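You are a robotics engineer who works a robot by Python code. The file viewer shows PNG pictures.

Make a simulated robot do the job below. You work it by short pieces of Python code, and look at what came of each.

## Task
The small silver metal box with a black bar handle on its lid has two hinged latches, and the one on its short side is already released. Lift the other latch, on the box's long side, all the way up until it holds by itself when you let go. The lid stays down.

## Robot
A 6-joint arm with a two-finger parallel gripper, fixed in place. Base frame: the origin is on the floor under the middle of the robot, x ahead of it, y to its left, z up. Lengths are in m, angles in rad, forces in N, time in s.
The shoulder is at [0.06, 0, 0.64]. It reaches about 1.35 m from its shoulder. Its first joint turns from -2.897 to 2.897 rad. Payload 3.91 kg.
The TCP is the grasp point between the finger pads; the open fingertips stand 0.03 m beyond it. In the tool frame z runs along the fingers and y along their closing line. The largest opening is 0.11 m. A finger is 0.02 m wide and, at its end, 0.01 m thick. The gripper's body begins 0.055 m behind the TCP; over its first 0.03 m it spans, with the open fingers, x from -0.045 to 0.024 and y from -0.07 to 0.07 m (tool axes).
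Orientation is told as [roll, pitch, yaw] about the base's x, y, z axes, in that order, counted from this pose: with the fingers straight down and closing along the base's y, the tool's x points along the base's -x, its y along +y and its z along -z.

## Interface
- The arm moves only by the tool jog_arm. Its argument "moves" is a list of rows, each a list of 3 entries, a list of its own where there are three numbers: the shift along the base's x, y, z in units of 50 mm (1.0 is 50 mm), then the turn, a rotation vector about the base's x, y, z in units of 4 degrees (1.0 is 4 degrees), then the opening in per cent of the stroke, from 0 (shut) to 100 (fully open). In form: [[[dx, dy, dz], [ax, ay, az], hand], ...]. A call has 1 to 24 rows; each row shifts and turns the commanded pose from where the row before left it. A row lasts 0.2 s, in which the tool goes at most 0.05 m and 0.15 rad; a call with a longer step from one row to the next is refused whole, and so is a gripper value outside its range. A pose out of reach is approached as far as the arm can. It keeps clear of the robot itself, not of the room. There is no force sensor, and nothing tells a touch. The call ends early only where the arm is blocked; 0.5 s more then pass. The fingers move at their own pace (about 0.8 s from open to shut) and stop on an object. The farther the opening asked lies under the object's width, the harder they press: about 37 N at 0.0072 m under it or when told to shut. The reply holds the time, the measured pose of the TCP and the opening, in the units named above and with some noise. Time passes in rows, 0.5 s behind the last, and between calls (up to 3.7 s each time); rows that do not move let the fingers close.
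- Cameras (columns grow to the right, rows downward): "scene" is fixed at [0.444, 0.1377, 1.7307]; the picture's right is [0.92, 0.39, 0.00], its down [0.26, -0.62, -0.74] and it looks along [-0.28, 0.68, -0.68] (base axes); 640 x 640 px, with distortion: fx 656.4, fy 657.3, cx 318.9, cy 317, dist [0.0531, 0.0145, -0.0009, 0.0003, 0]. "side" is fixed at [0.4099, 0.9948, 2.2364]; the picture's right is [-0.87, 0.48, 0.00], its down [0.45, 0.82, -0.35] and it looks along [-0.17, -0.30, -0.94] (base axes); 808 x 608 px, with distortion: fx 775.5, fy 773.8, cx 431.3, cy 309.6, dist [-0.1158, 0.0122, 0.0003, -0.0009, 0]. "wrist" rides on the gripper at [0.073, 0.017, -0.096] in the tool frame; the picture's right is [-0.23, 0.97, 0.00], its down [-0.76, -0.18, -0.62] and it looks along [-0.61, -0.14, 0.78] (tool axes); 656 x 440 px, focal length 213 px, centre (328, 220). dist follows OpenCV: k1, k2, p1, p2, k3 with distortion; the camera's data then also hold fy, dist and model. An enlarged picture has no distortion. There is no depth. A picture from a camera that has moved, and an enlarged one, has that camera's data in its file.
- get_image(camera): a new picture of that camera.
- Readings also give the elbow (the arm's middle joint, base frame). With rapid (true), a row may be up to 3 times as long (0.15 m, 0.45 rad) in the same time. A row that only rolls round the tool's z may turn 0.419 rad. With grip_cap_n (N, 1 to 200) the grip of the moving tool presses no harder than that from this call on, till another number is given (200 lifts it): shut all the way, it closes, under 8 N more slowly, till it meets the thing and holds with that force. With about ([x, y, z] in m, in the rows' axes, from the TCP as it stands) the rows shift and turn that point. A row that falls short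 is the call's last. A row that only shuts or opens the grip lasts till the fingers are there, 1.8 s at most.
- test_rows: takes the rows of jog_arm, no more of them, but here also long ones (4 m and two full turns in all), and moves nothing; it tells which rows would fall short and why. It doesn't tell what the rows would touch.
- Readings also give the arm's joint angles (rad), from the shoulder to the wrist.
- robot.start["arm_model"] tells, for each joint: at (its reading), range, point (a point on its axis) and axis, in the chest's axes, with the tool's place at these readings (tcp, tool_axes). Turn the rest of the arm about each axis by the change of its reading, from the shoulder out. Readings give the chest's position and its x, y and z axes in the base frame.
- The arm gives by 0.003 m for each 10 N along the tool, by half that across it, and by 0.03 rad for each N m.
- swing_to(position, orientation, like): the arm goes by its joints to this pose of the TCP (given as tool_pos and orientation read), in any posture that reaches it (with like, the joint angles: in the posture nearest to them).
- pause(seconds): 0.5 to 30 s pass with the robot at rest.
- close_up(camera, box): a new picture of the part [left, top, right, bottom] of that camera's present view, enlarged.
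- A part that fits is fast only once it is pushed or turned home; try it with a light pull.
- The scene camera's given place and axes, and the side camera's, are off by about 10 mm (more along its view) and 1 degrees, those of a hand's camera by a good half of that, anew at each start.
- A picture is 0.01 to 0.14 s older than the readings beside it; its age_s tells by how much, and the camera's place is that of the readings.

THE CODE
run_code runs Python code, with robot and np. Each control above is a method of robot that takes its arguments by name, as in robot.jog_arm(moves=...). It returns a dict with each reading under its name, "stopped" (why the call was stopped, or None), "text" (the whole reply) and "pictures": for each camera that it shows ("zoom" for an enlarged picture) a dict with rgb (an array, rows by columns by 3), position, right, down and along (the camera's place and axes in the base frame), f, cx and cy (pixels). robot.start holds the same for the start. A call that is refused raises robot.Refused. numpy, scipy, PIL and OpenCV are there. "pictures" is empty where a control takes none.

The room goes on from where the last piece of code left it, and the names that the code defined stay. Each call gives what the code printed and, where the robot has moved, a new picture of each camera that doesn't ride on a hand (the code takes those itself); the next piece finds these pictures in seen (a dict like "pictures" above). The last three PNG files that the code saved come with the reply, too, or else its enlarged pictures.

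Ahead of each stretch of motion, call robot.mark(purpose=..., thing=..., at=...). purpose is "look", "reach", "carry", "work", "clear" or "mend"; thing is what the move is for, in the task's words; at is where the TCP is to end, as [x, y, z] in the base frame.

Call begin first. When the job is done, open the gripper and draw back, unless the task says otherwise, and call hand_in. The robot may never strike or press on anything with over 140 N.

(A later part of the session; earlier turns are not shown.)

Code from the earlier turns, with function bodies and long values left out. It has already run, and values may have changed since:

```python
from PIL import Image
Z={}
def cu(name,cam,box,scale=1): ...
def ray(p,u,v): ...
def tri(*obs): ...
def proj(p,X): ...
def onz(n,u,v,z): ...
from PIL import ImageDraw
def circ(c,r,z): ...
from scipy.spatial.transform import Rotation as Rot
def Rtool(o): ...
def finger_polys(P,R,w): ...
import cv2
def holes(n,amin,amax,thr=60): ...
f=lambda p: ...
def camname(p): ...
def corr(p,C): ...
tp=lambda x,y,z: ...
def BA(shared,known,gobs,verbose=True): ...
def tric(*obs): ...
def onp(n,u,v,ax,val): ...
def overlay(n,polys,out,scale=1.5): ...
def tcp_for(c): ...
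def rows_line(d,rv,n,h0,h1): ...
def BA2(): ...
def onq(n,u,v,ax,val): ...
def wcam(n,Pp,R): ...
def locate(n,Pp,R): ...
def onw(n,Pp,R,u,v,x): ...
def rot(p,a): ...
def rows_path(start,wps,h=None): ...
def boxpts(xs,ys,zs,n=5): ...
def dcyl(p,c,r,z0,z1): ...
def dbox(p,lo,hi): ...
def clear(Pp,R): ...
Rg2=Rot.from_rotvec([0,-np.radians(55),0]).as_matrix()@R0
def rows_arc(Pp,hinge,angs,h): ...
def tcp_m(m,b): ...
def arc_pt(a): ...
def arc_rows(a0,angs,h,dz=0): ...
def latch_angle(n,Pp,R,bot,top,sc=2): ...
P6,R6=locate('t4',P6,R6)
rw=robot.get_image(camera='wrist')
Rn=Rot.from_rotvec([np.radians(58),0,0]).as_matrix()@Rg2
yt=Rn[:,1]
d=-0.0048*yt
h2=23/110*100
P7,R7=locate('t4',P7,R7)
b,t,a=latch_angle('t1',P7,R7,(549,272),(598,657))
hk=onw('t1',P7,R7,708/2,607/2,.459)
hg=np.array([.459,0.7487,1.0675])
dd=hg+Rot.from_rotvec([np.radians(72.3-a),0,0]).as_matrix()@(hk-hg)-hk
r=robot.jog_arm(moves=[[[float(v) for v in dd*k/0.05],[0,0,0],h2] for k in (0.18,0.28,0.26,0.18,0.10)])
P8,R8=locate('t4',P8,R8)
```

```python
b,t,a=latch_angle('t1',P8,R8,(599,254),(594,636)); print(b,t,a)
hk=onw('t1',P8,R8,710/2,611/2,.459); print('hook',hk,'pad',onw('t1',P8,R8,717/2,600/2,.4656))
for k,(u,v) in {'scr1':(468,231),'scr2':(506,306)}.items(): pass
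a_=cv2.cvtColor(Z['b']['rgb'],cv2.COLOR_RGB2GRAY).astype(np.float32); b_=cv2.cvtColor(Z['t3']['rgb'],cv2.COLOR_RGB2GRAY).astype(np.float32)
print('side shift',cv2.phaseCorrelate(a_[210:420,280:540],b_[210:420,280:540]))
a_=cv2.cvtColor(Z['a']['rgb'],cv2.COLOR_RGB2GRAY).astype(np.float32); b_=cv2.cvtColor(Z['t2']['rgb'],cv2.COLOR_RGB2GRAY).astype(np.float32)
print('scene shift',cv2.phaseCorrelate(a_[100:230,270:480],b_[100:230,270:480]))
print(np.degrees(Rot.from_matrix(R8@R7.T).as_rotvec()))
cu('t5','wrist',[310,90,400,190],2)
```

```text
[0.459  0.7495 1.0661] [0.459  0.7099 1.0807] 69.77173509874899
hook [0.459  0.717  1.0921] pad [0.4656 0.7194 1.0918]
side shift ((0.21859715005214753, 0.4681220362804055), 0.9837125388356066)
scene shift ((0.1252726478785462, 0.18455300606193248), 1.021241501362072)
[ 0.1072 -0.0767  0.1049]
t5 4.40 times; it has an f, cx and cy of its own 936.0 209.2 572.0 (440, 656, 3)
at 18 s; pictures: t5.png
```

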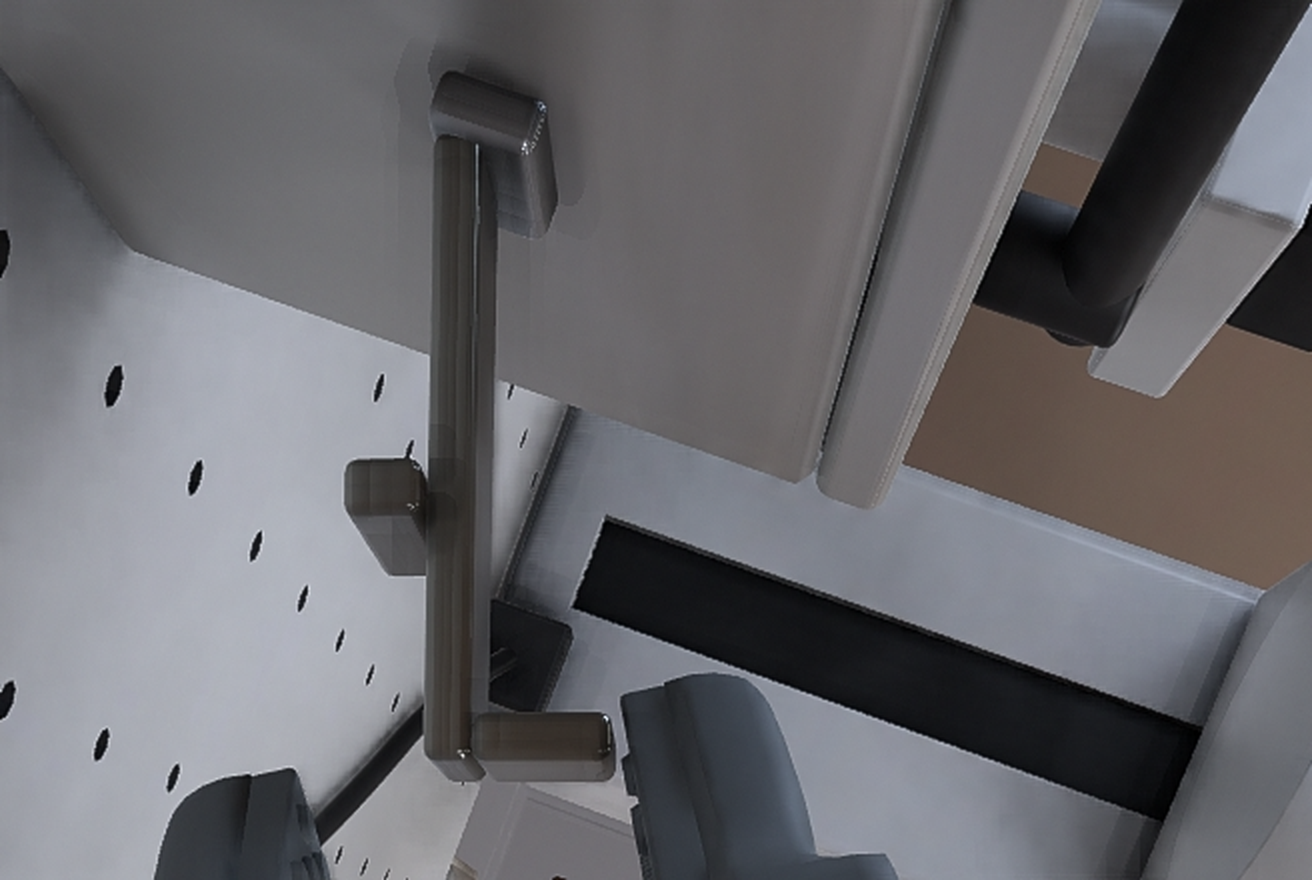

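```python
dd=np.array([0,-0.0010,-0.0019])
robot.mark(purpose='work',thing="the latch on the box's long side",at=[float(v) for v in P8+dd])
r=robot.jog_arm(moves=[[[float(v) for v in dd*k/0.05],[0,0,0],h2] for k in (0.5,0.5)]); print(r['text'])
P9=np.array(r['tool_pos']);R9=Rtool(r['orientation'])
cu('t4','wrist',[30,40,290,320],1)
cu('t3','side',[270,420,420,570],1); cu('t2','scene',[440,270,610,440],1); cu('t1','wrist',[240,60,440,220],2)
P9,R9=locate('t4',P9,R9); print(P9-P8,dd)
def shifts():
    g=lambda n:cv2.cvtColor(Z[n]['rgb'],cv2.COLOR_RGB2GRAY).astype(np.float32)
    print('side shift',cv2.phaseCorrelate(g('b')[210:420,280:540],g('t3')[210:420,280:540]),'scene shift',cv2.phaseCorrelate(g('a')[100:230,270:480],g('t2')[100:230,270:480]))
shifts()
```

```text
time_s: 19.1
tool_pos: [0.4458, 0.6906, 1.0936]
orientation: [1.229, -0.452, -0.878]
opening: 0.0238
joint angles: [-1.216, 0.061, 0.0, 1.724, -1.353, 0.66, 2.63]
elbow: [0.0872, 0.0753, 1.2291]
joints allow a turn about the tool's z of: [0.349, -5.585]
chest position: [0.0608, 0.0022, 0.6403]
chest axes: [[1.0, 0.0001, -0.0017], [-0.0001, 1.0, -0.0024], [0.0017, 0.0024, 1.0]]
t4 1.57 times; it has an f, cx and cy of its own 334.3 515.4 282.9 (440, 656, 3)
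t3 3.94 times; it has an f, cx and cy of its own 3052.5 749.1 -436.7 (609, 808, 3)
t2 3.78 times; it has an f, cx and cy of its own 2482.3 -452.7 176.9 (640, 640, 3)
t1 2.75 times; it has an f, cx and cy of its own 585.0 295.0 440.0 (440, 656, 3)
4 holes [ 0.0014  0.0002  0.0003  0.0007  0.     -0.0009] 0.09519984932043535
[-0.     -0.0007 -0.0006] [ 0.     -0.001  -0.0019]
side shift ((-0.7353479358888251, -0.5569588842850237), 0.9719612578796261) scene shift ((0.37520559968999123, 0.7143633764277411), 0.9978227965952765)
at 19 s; pictures: scene, side, t3.png, t2.png, t1.png
```

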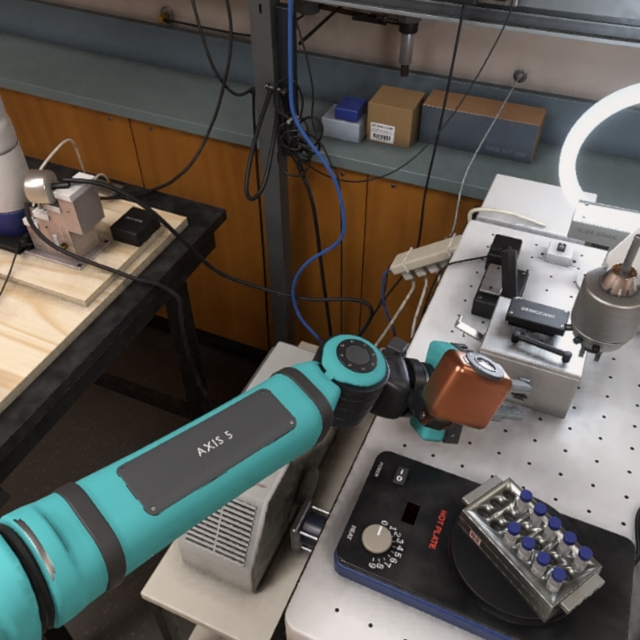

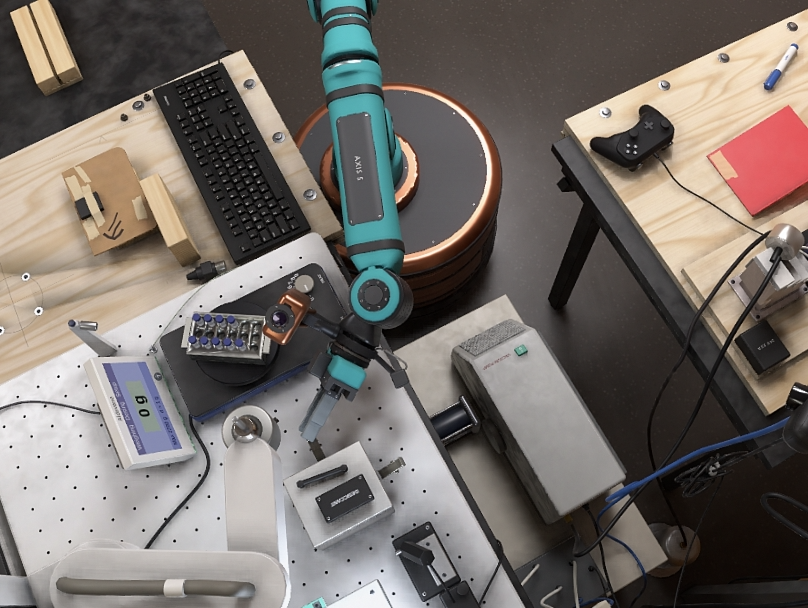

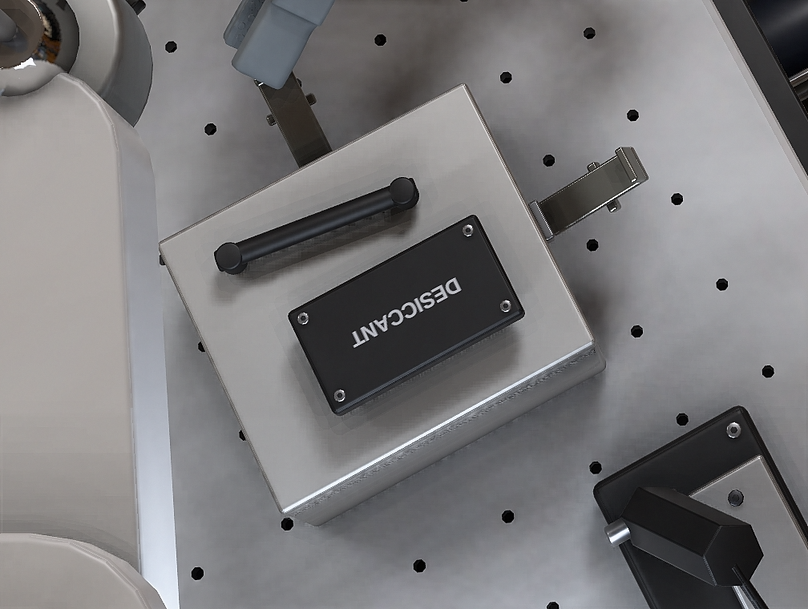

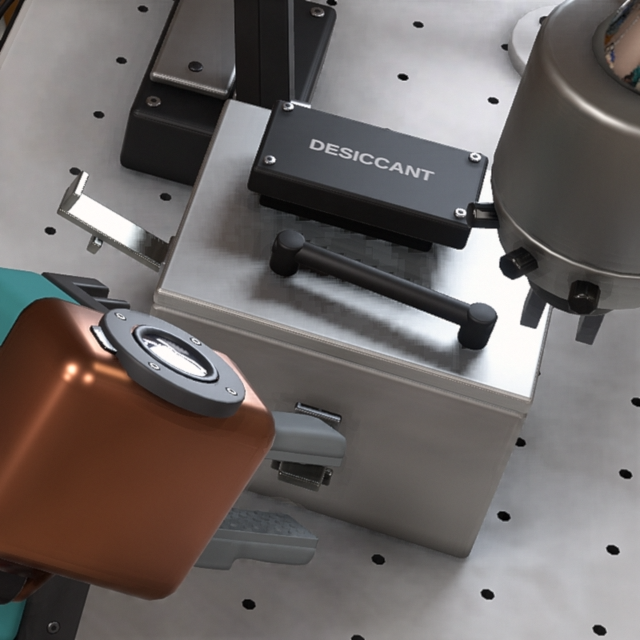

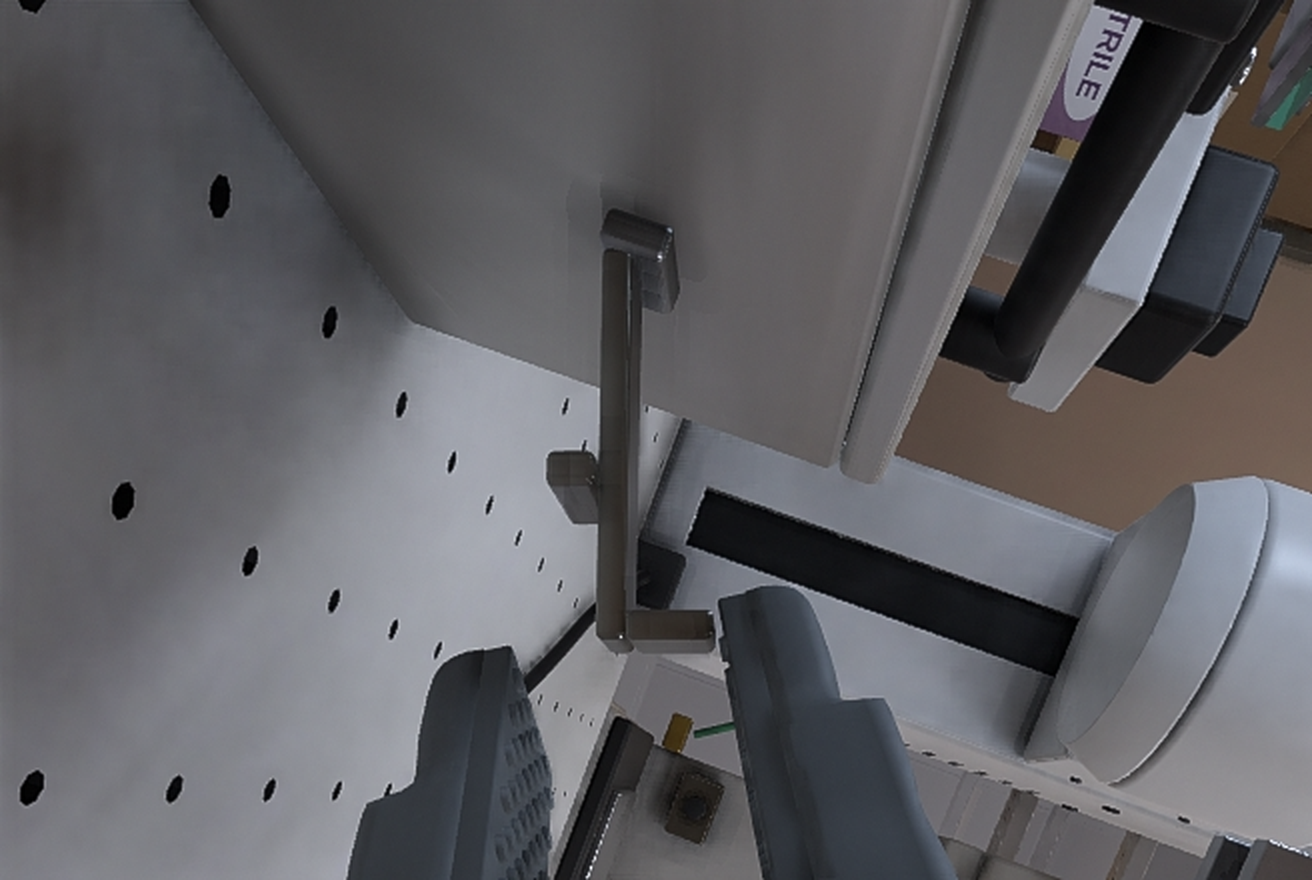

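```python
yt=R9[:,1]
wp=[(0.002*yt,27),(0.005*yt+[-0.002,0,0],33),(0.007*yt+[-0.010,-0.001,0],38),(0.009*yt+[-0.024,-0.002,0.001],43),(0.011*yt+[-0.043,-0.003,0.008],55),(0.011*yt+[-0.063,-0.004,0.025],75),(0.011*yt+[-0.081,-0.005,0.046],95),(0.011*yt+[-0.094,-0.005,0.063],110),(0.011*yt+[-0.100,-0.005,0.071],110)]
rows=[];p=np.zeros(3)
for q,w in wp:
    rows.append([[float(v) for v in (q-p)/0.05],[0,0,0],w/110*100]);p=q
    print(min(clear(P9+q,R9).items(),key=lambda kv:kv[1][1]))
tt=robot.test_rows(moves=rows)['text']; print(tt)
if 'every row is in reach' in tt:
    robot.mark(purpose='clear',thing="the latch on the box's long side",at=[float(v) for v in P9+p])
    r=robot.jog_arm(moves=rows); print(r['text'])
    cu('t3','side',[270,420,420,570],1); cu('t2','scene',[440,270,610,440],1); shifts()
```

```text
('body', ('hot', 14))
('body', ('hot', 17))
('body', ('hot', 19))
('body', ('hot', 21))
('body', ('hot', 29))
('body', ('hot', 43))
('body', ('hot', 60))
('body', ('hot', 77))
('body', ('hot', 86))
every row is in reach
time_s: 21.6
tool_pos: [0.3472, 0.6893, 1.1739]
orientation: [1.227, -0.451, -0.878]
opening: 0.1099
joint angles: [-1.374, 0.005, 0.0, 1.642, -1.229, 0.85, 2.494]
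elbow: [0.0693, 0.0497, 1.2352]
joints allow a turn about the tool's z of: [0.524, -5.411]
chest position: [0.0606, 0.002, 0.6403]
chest axes: [[1.0, 0.0, -0.0015], [0.0, 1.0, -0.0021], [0.0015, 0.0021, 1.0]]
t3 3.94 times; it has an f, cx and cy of its own 3052.5 749.1 -436.7 (609, 808, 3)
t2 3.78 times; it has an f, cx and cy of its own 2482.3 -452.7 176.9 (640, 640, 3)
side shift ((-1.0531495485942344, -1.3730042984203834), 0.9883447470488371) scene shift ((0.09779546645465587, 1.525383073487916), 0.9819298561054329)
at 22 s; pictures: scene, side, t3.png, t2.png
```

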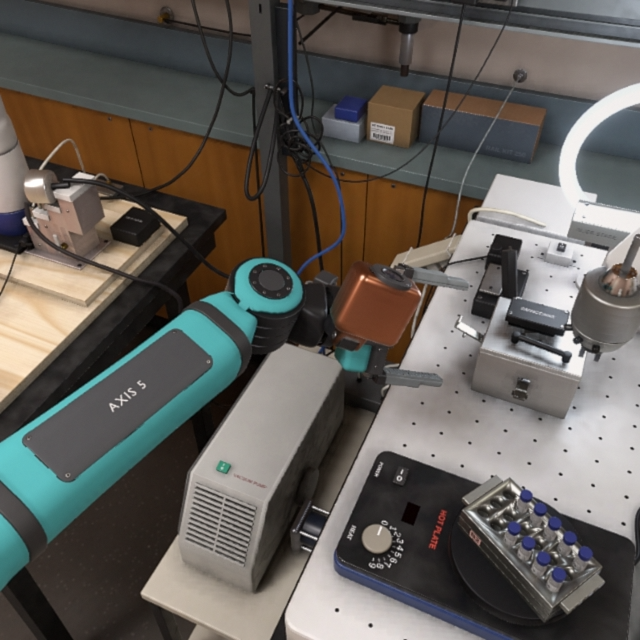

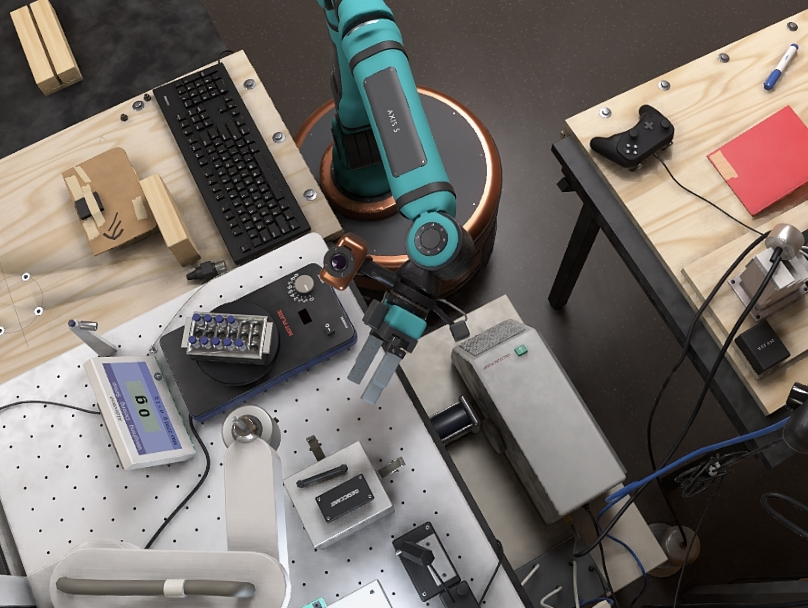

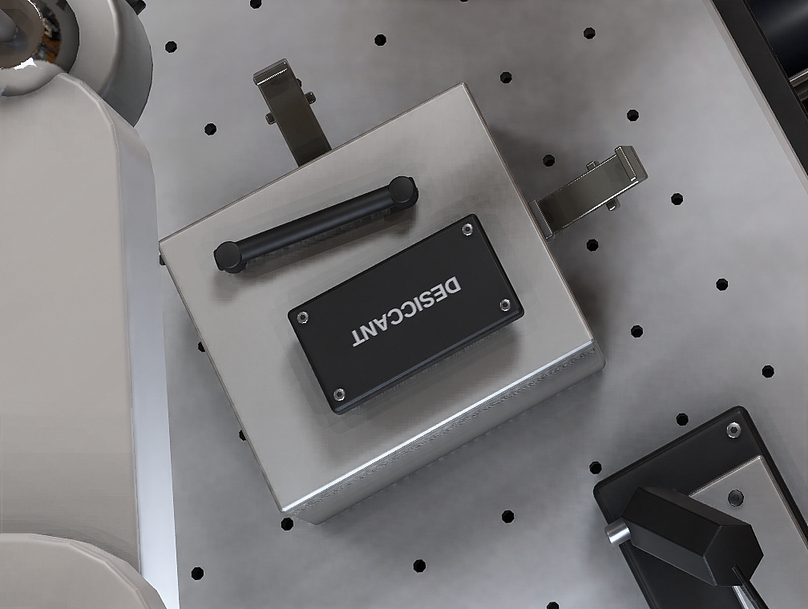

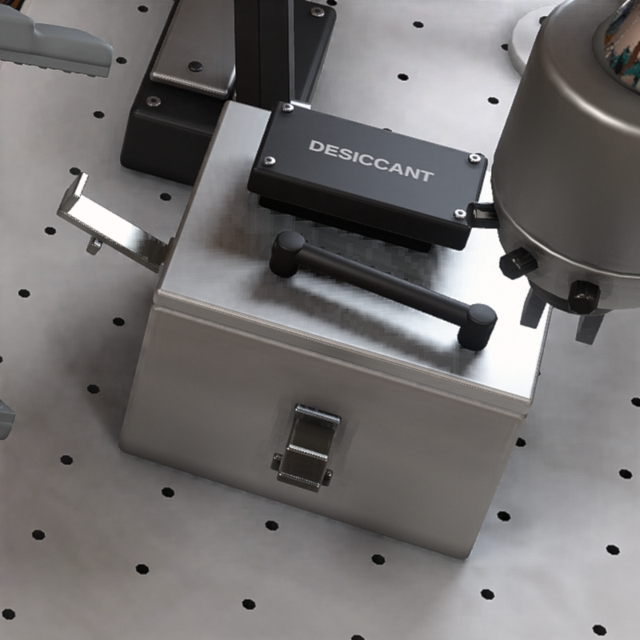

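```python
cu('z1','scene',[500,360,550,410],1); cu('z2','side',[298,428,338,466],1)
rw=robot.get_image(camera='wrist'); Image.fromarray(rw['pictures']['wrist']['rgb']).resize((1312,880),Image.LANCZOS).save('w.png')
hg=np.array([0,0.7482,1.0675])
def latch_pts(a):
    Rx=Rot.from_rotvec([np.radians(a),0,0]).as_matrix()
    prof=[(0.7453,1.0662),(0.7453,1.1092),(0.7586,1.1092),(0.7586,1.1064),(0.7484,1.1064),(0.7484,1.0662),(0.7453,1.0662)]
    return [[hg+Rx@(np.array([xx,y,z])-hg) for y,z in prof] for xx in (0.459,0.4728)]
overlay('z1',[(p,'lime') for p in latch_pts(70)],'v1.png',1.3); overlay('z2',[(p,'lime') for p in latch_pts(70)],'v2.png',1.2)
```

```text
z1 12.86 times; it has an f, cx and cy of its own 8442.3 -2314.3 -549.4 (640, 640, 3)
z2 14.04 times; it has an f, cx and cy of its own 10886.4 2003.9 -1640.5 (609, 808, 3)
at 22 s; pictures: w.png, v1.png, v2.png
```

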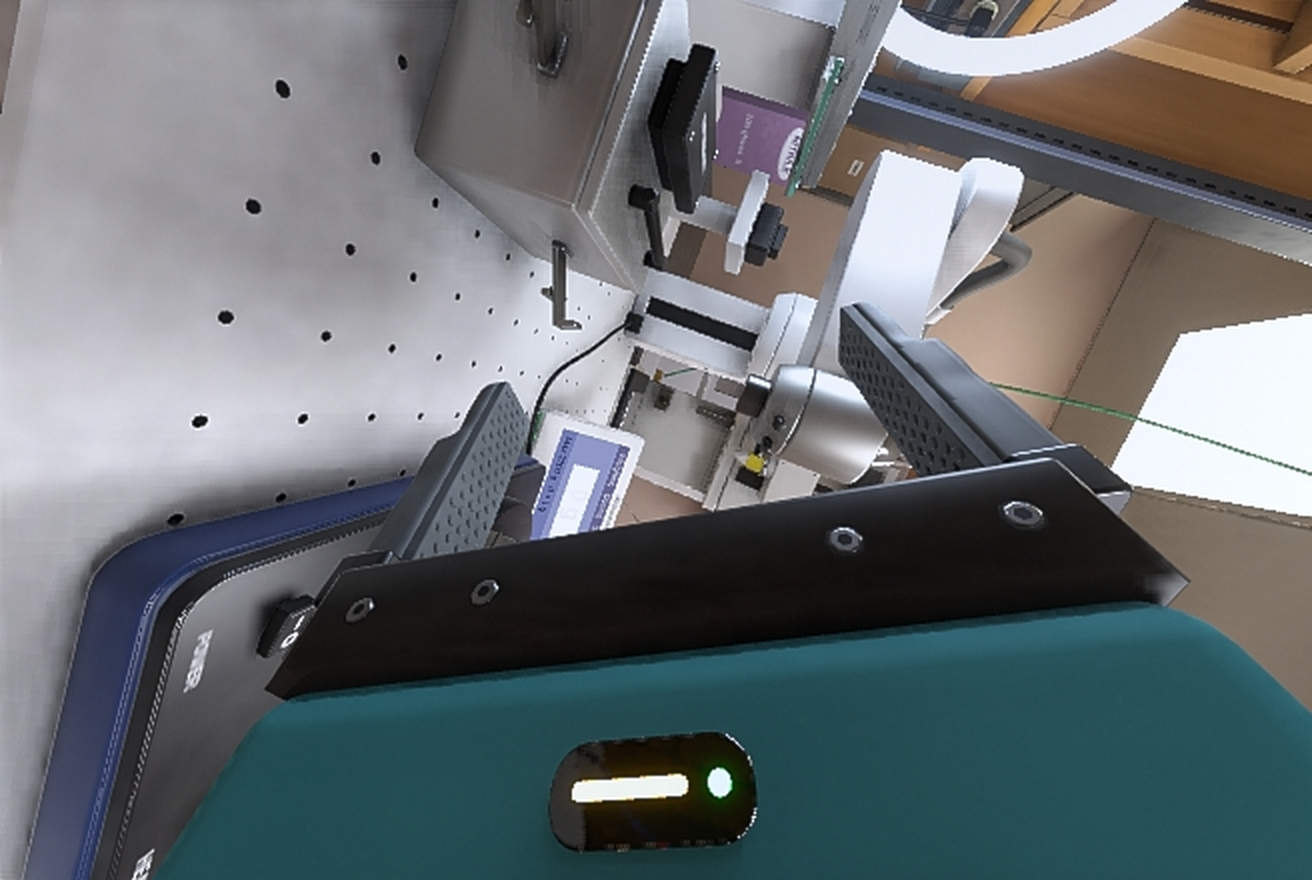

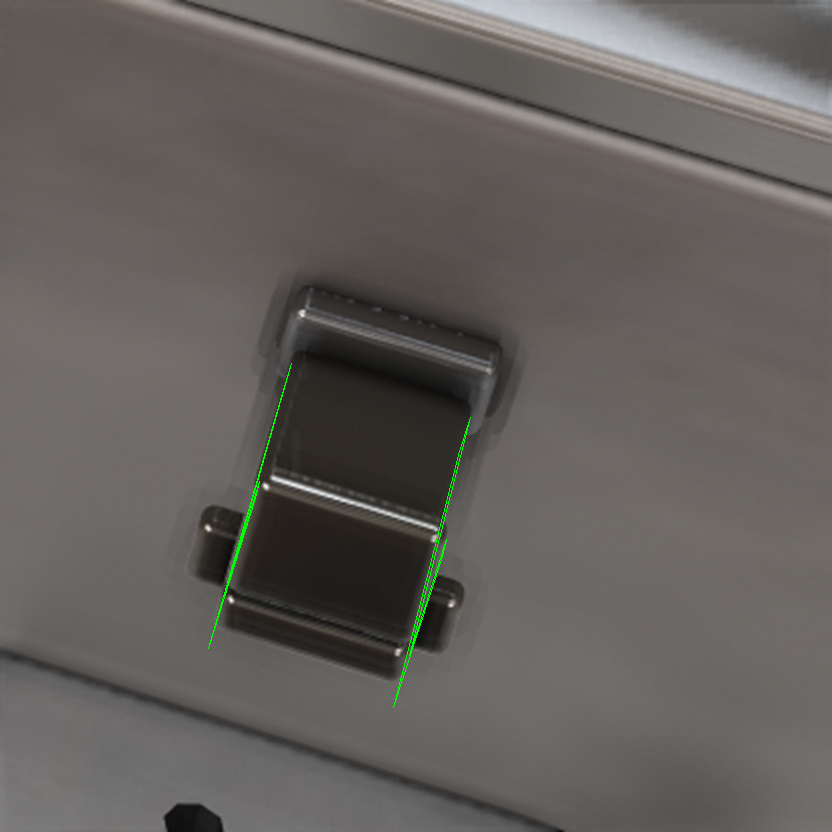

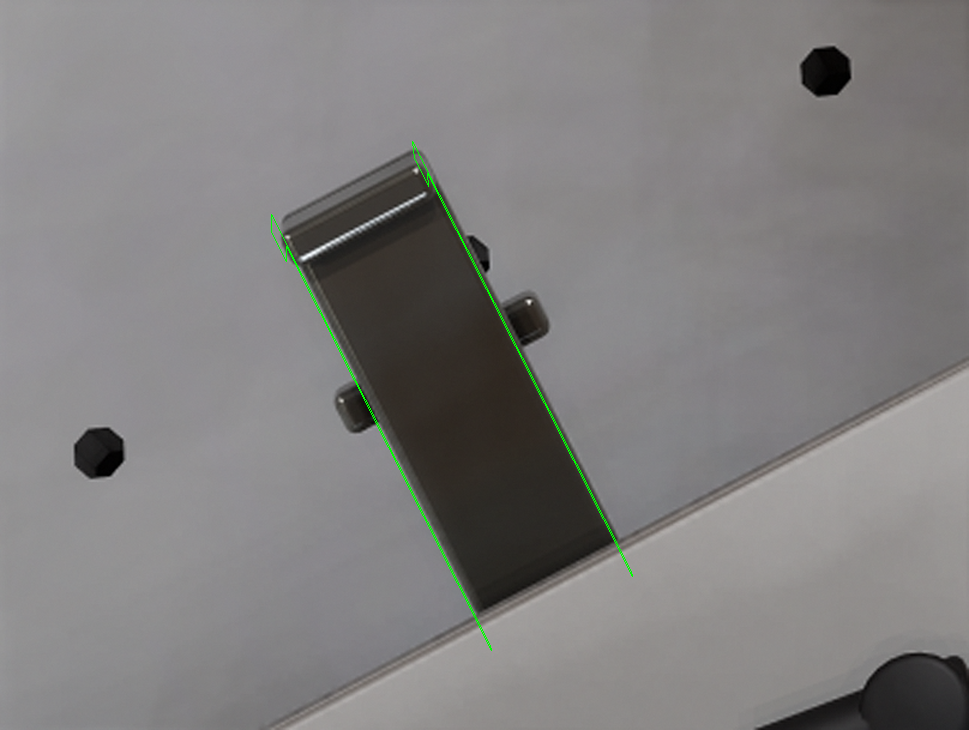

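```python
Pf=np.array(r['tool_pos']);Rf=Rtool(r['orientation'])
cu('t4','wrist',[60,20,290,240],1); Pf,Rf=locate('t4',Pf,Rf)
cu('y1','wrist',[245,105,325,178],2)
im=Image.open('y1.png'); d=ImageDraw.Draw(im); pc=wcam('y1',Pf,Rf)
d.line([tuple(proj(pc,X)*2) for X in latch_pts(70)[0]],fill='lime'); im.save('v1.png')
```

```text
t4 2.00 times; it has an f, cx and cy of its own 425.5 634.0 400.0 (440, 656, 3)
13 holes [-0.0001 -0.     -0.0012 -0.0014  0.0002  0.0002] 0.27865230153484954
y1 6.03 times; it has an f, cx and cy of its own 1282.2 587.2 693.2 (440, 656, 3)
at 22 s; pictures: t4.png, y1.png, v1.png
```

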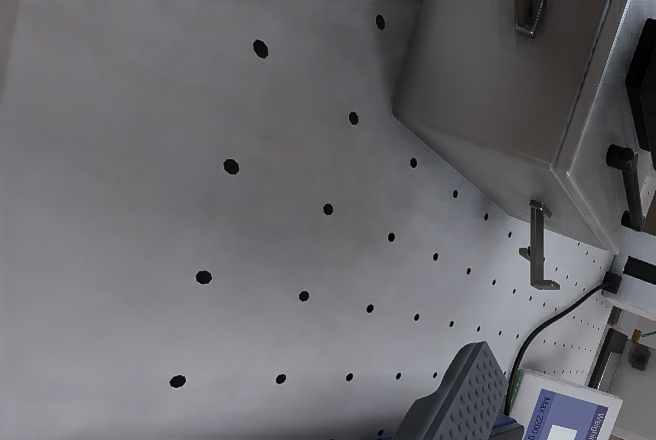

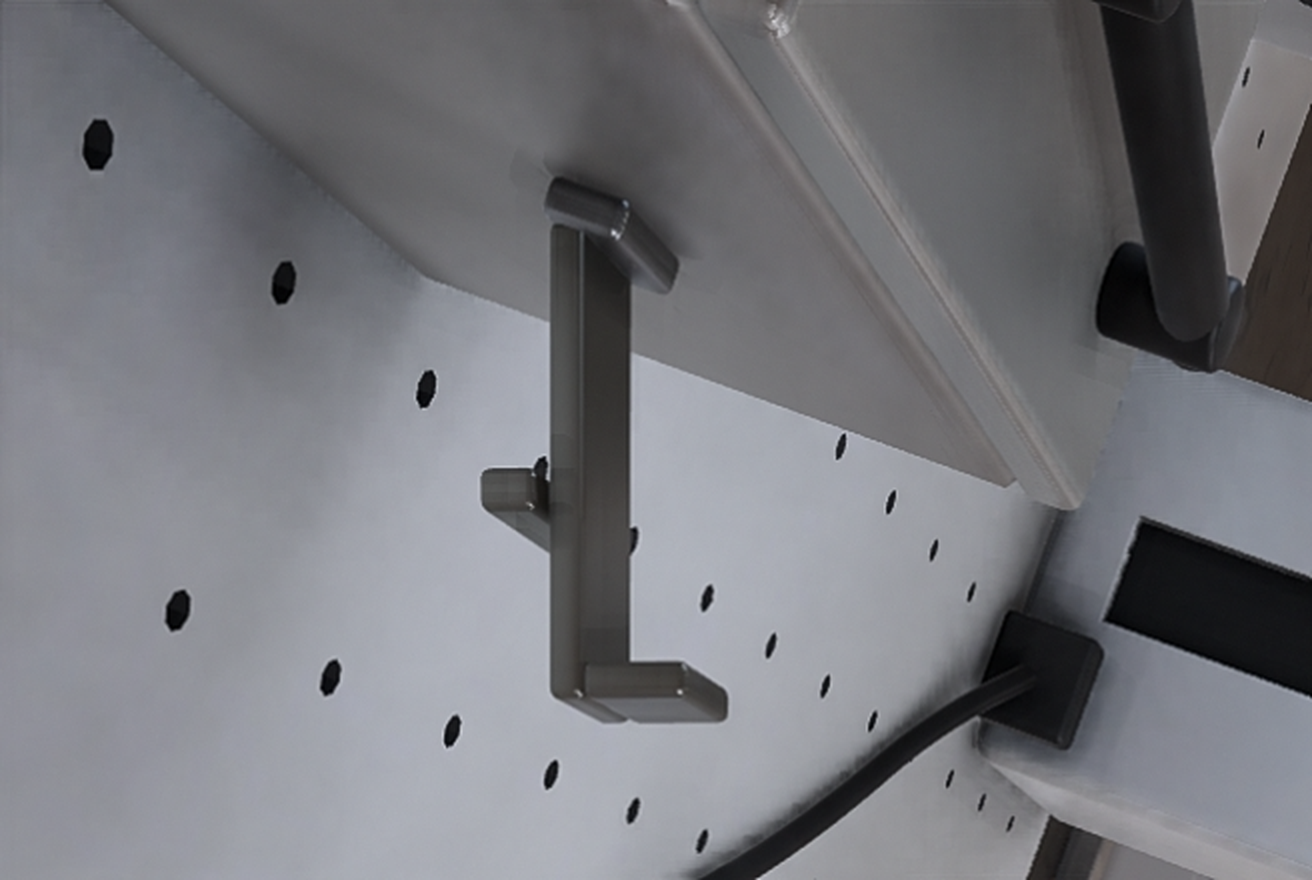

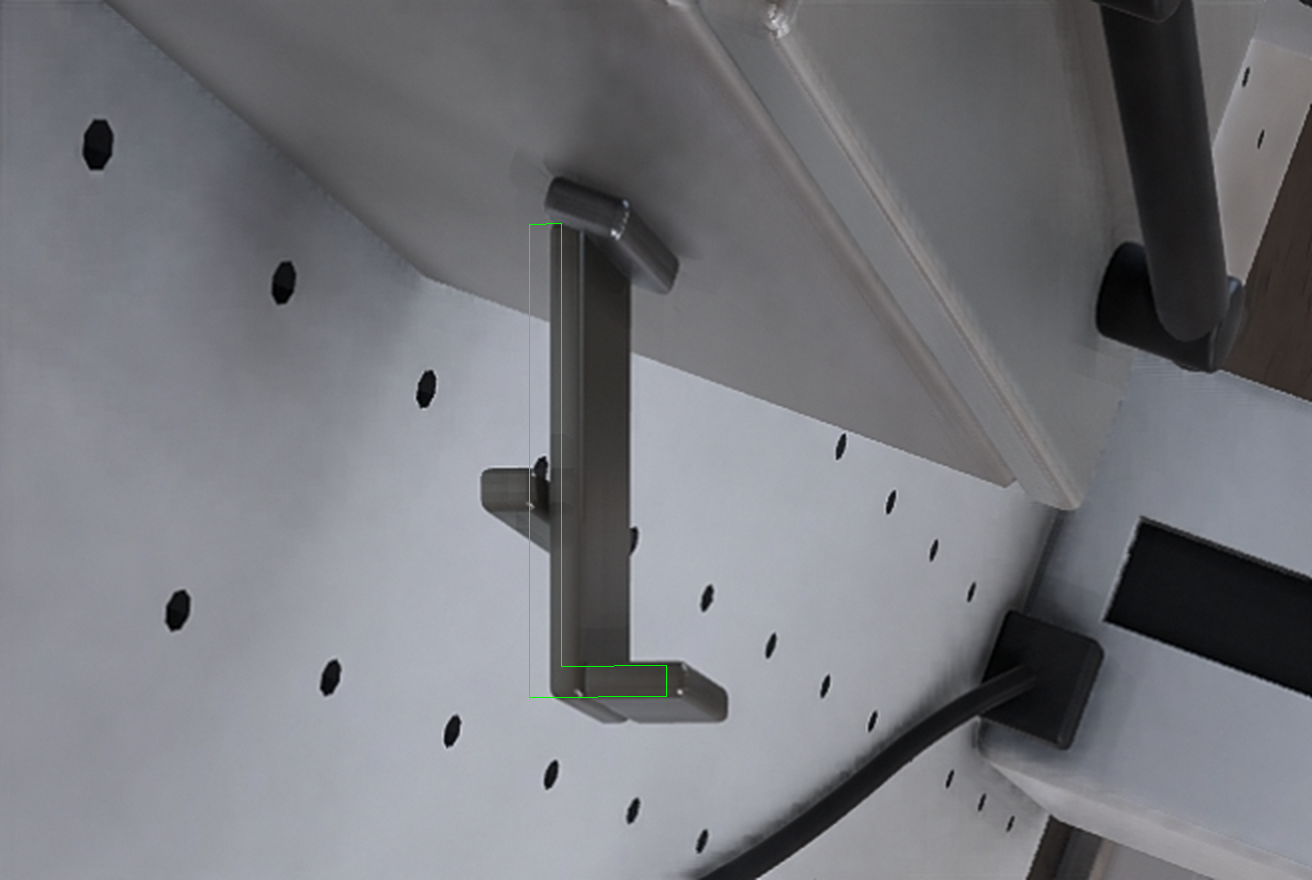

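Request:
hand_in()

```text
Handed in.
```

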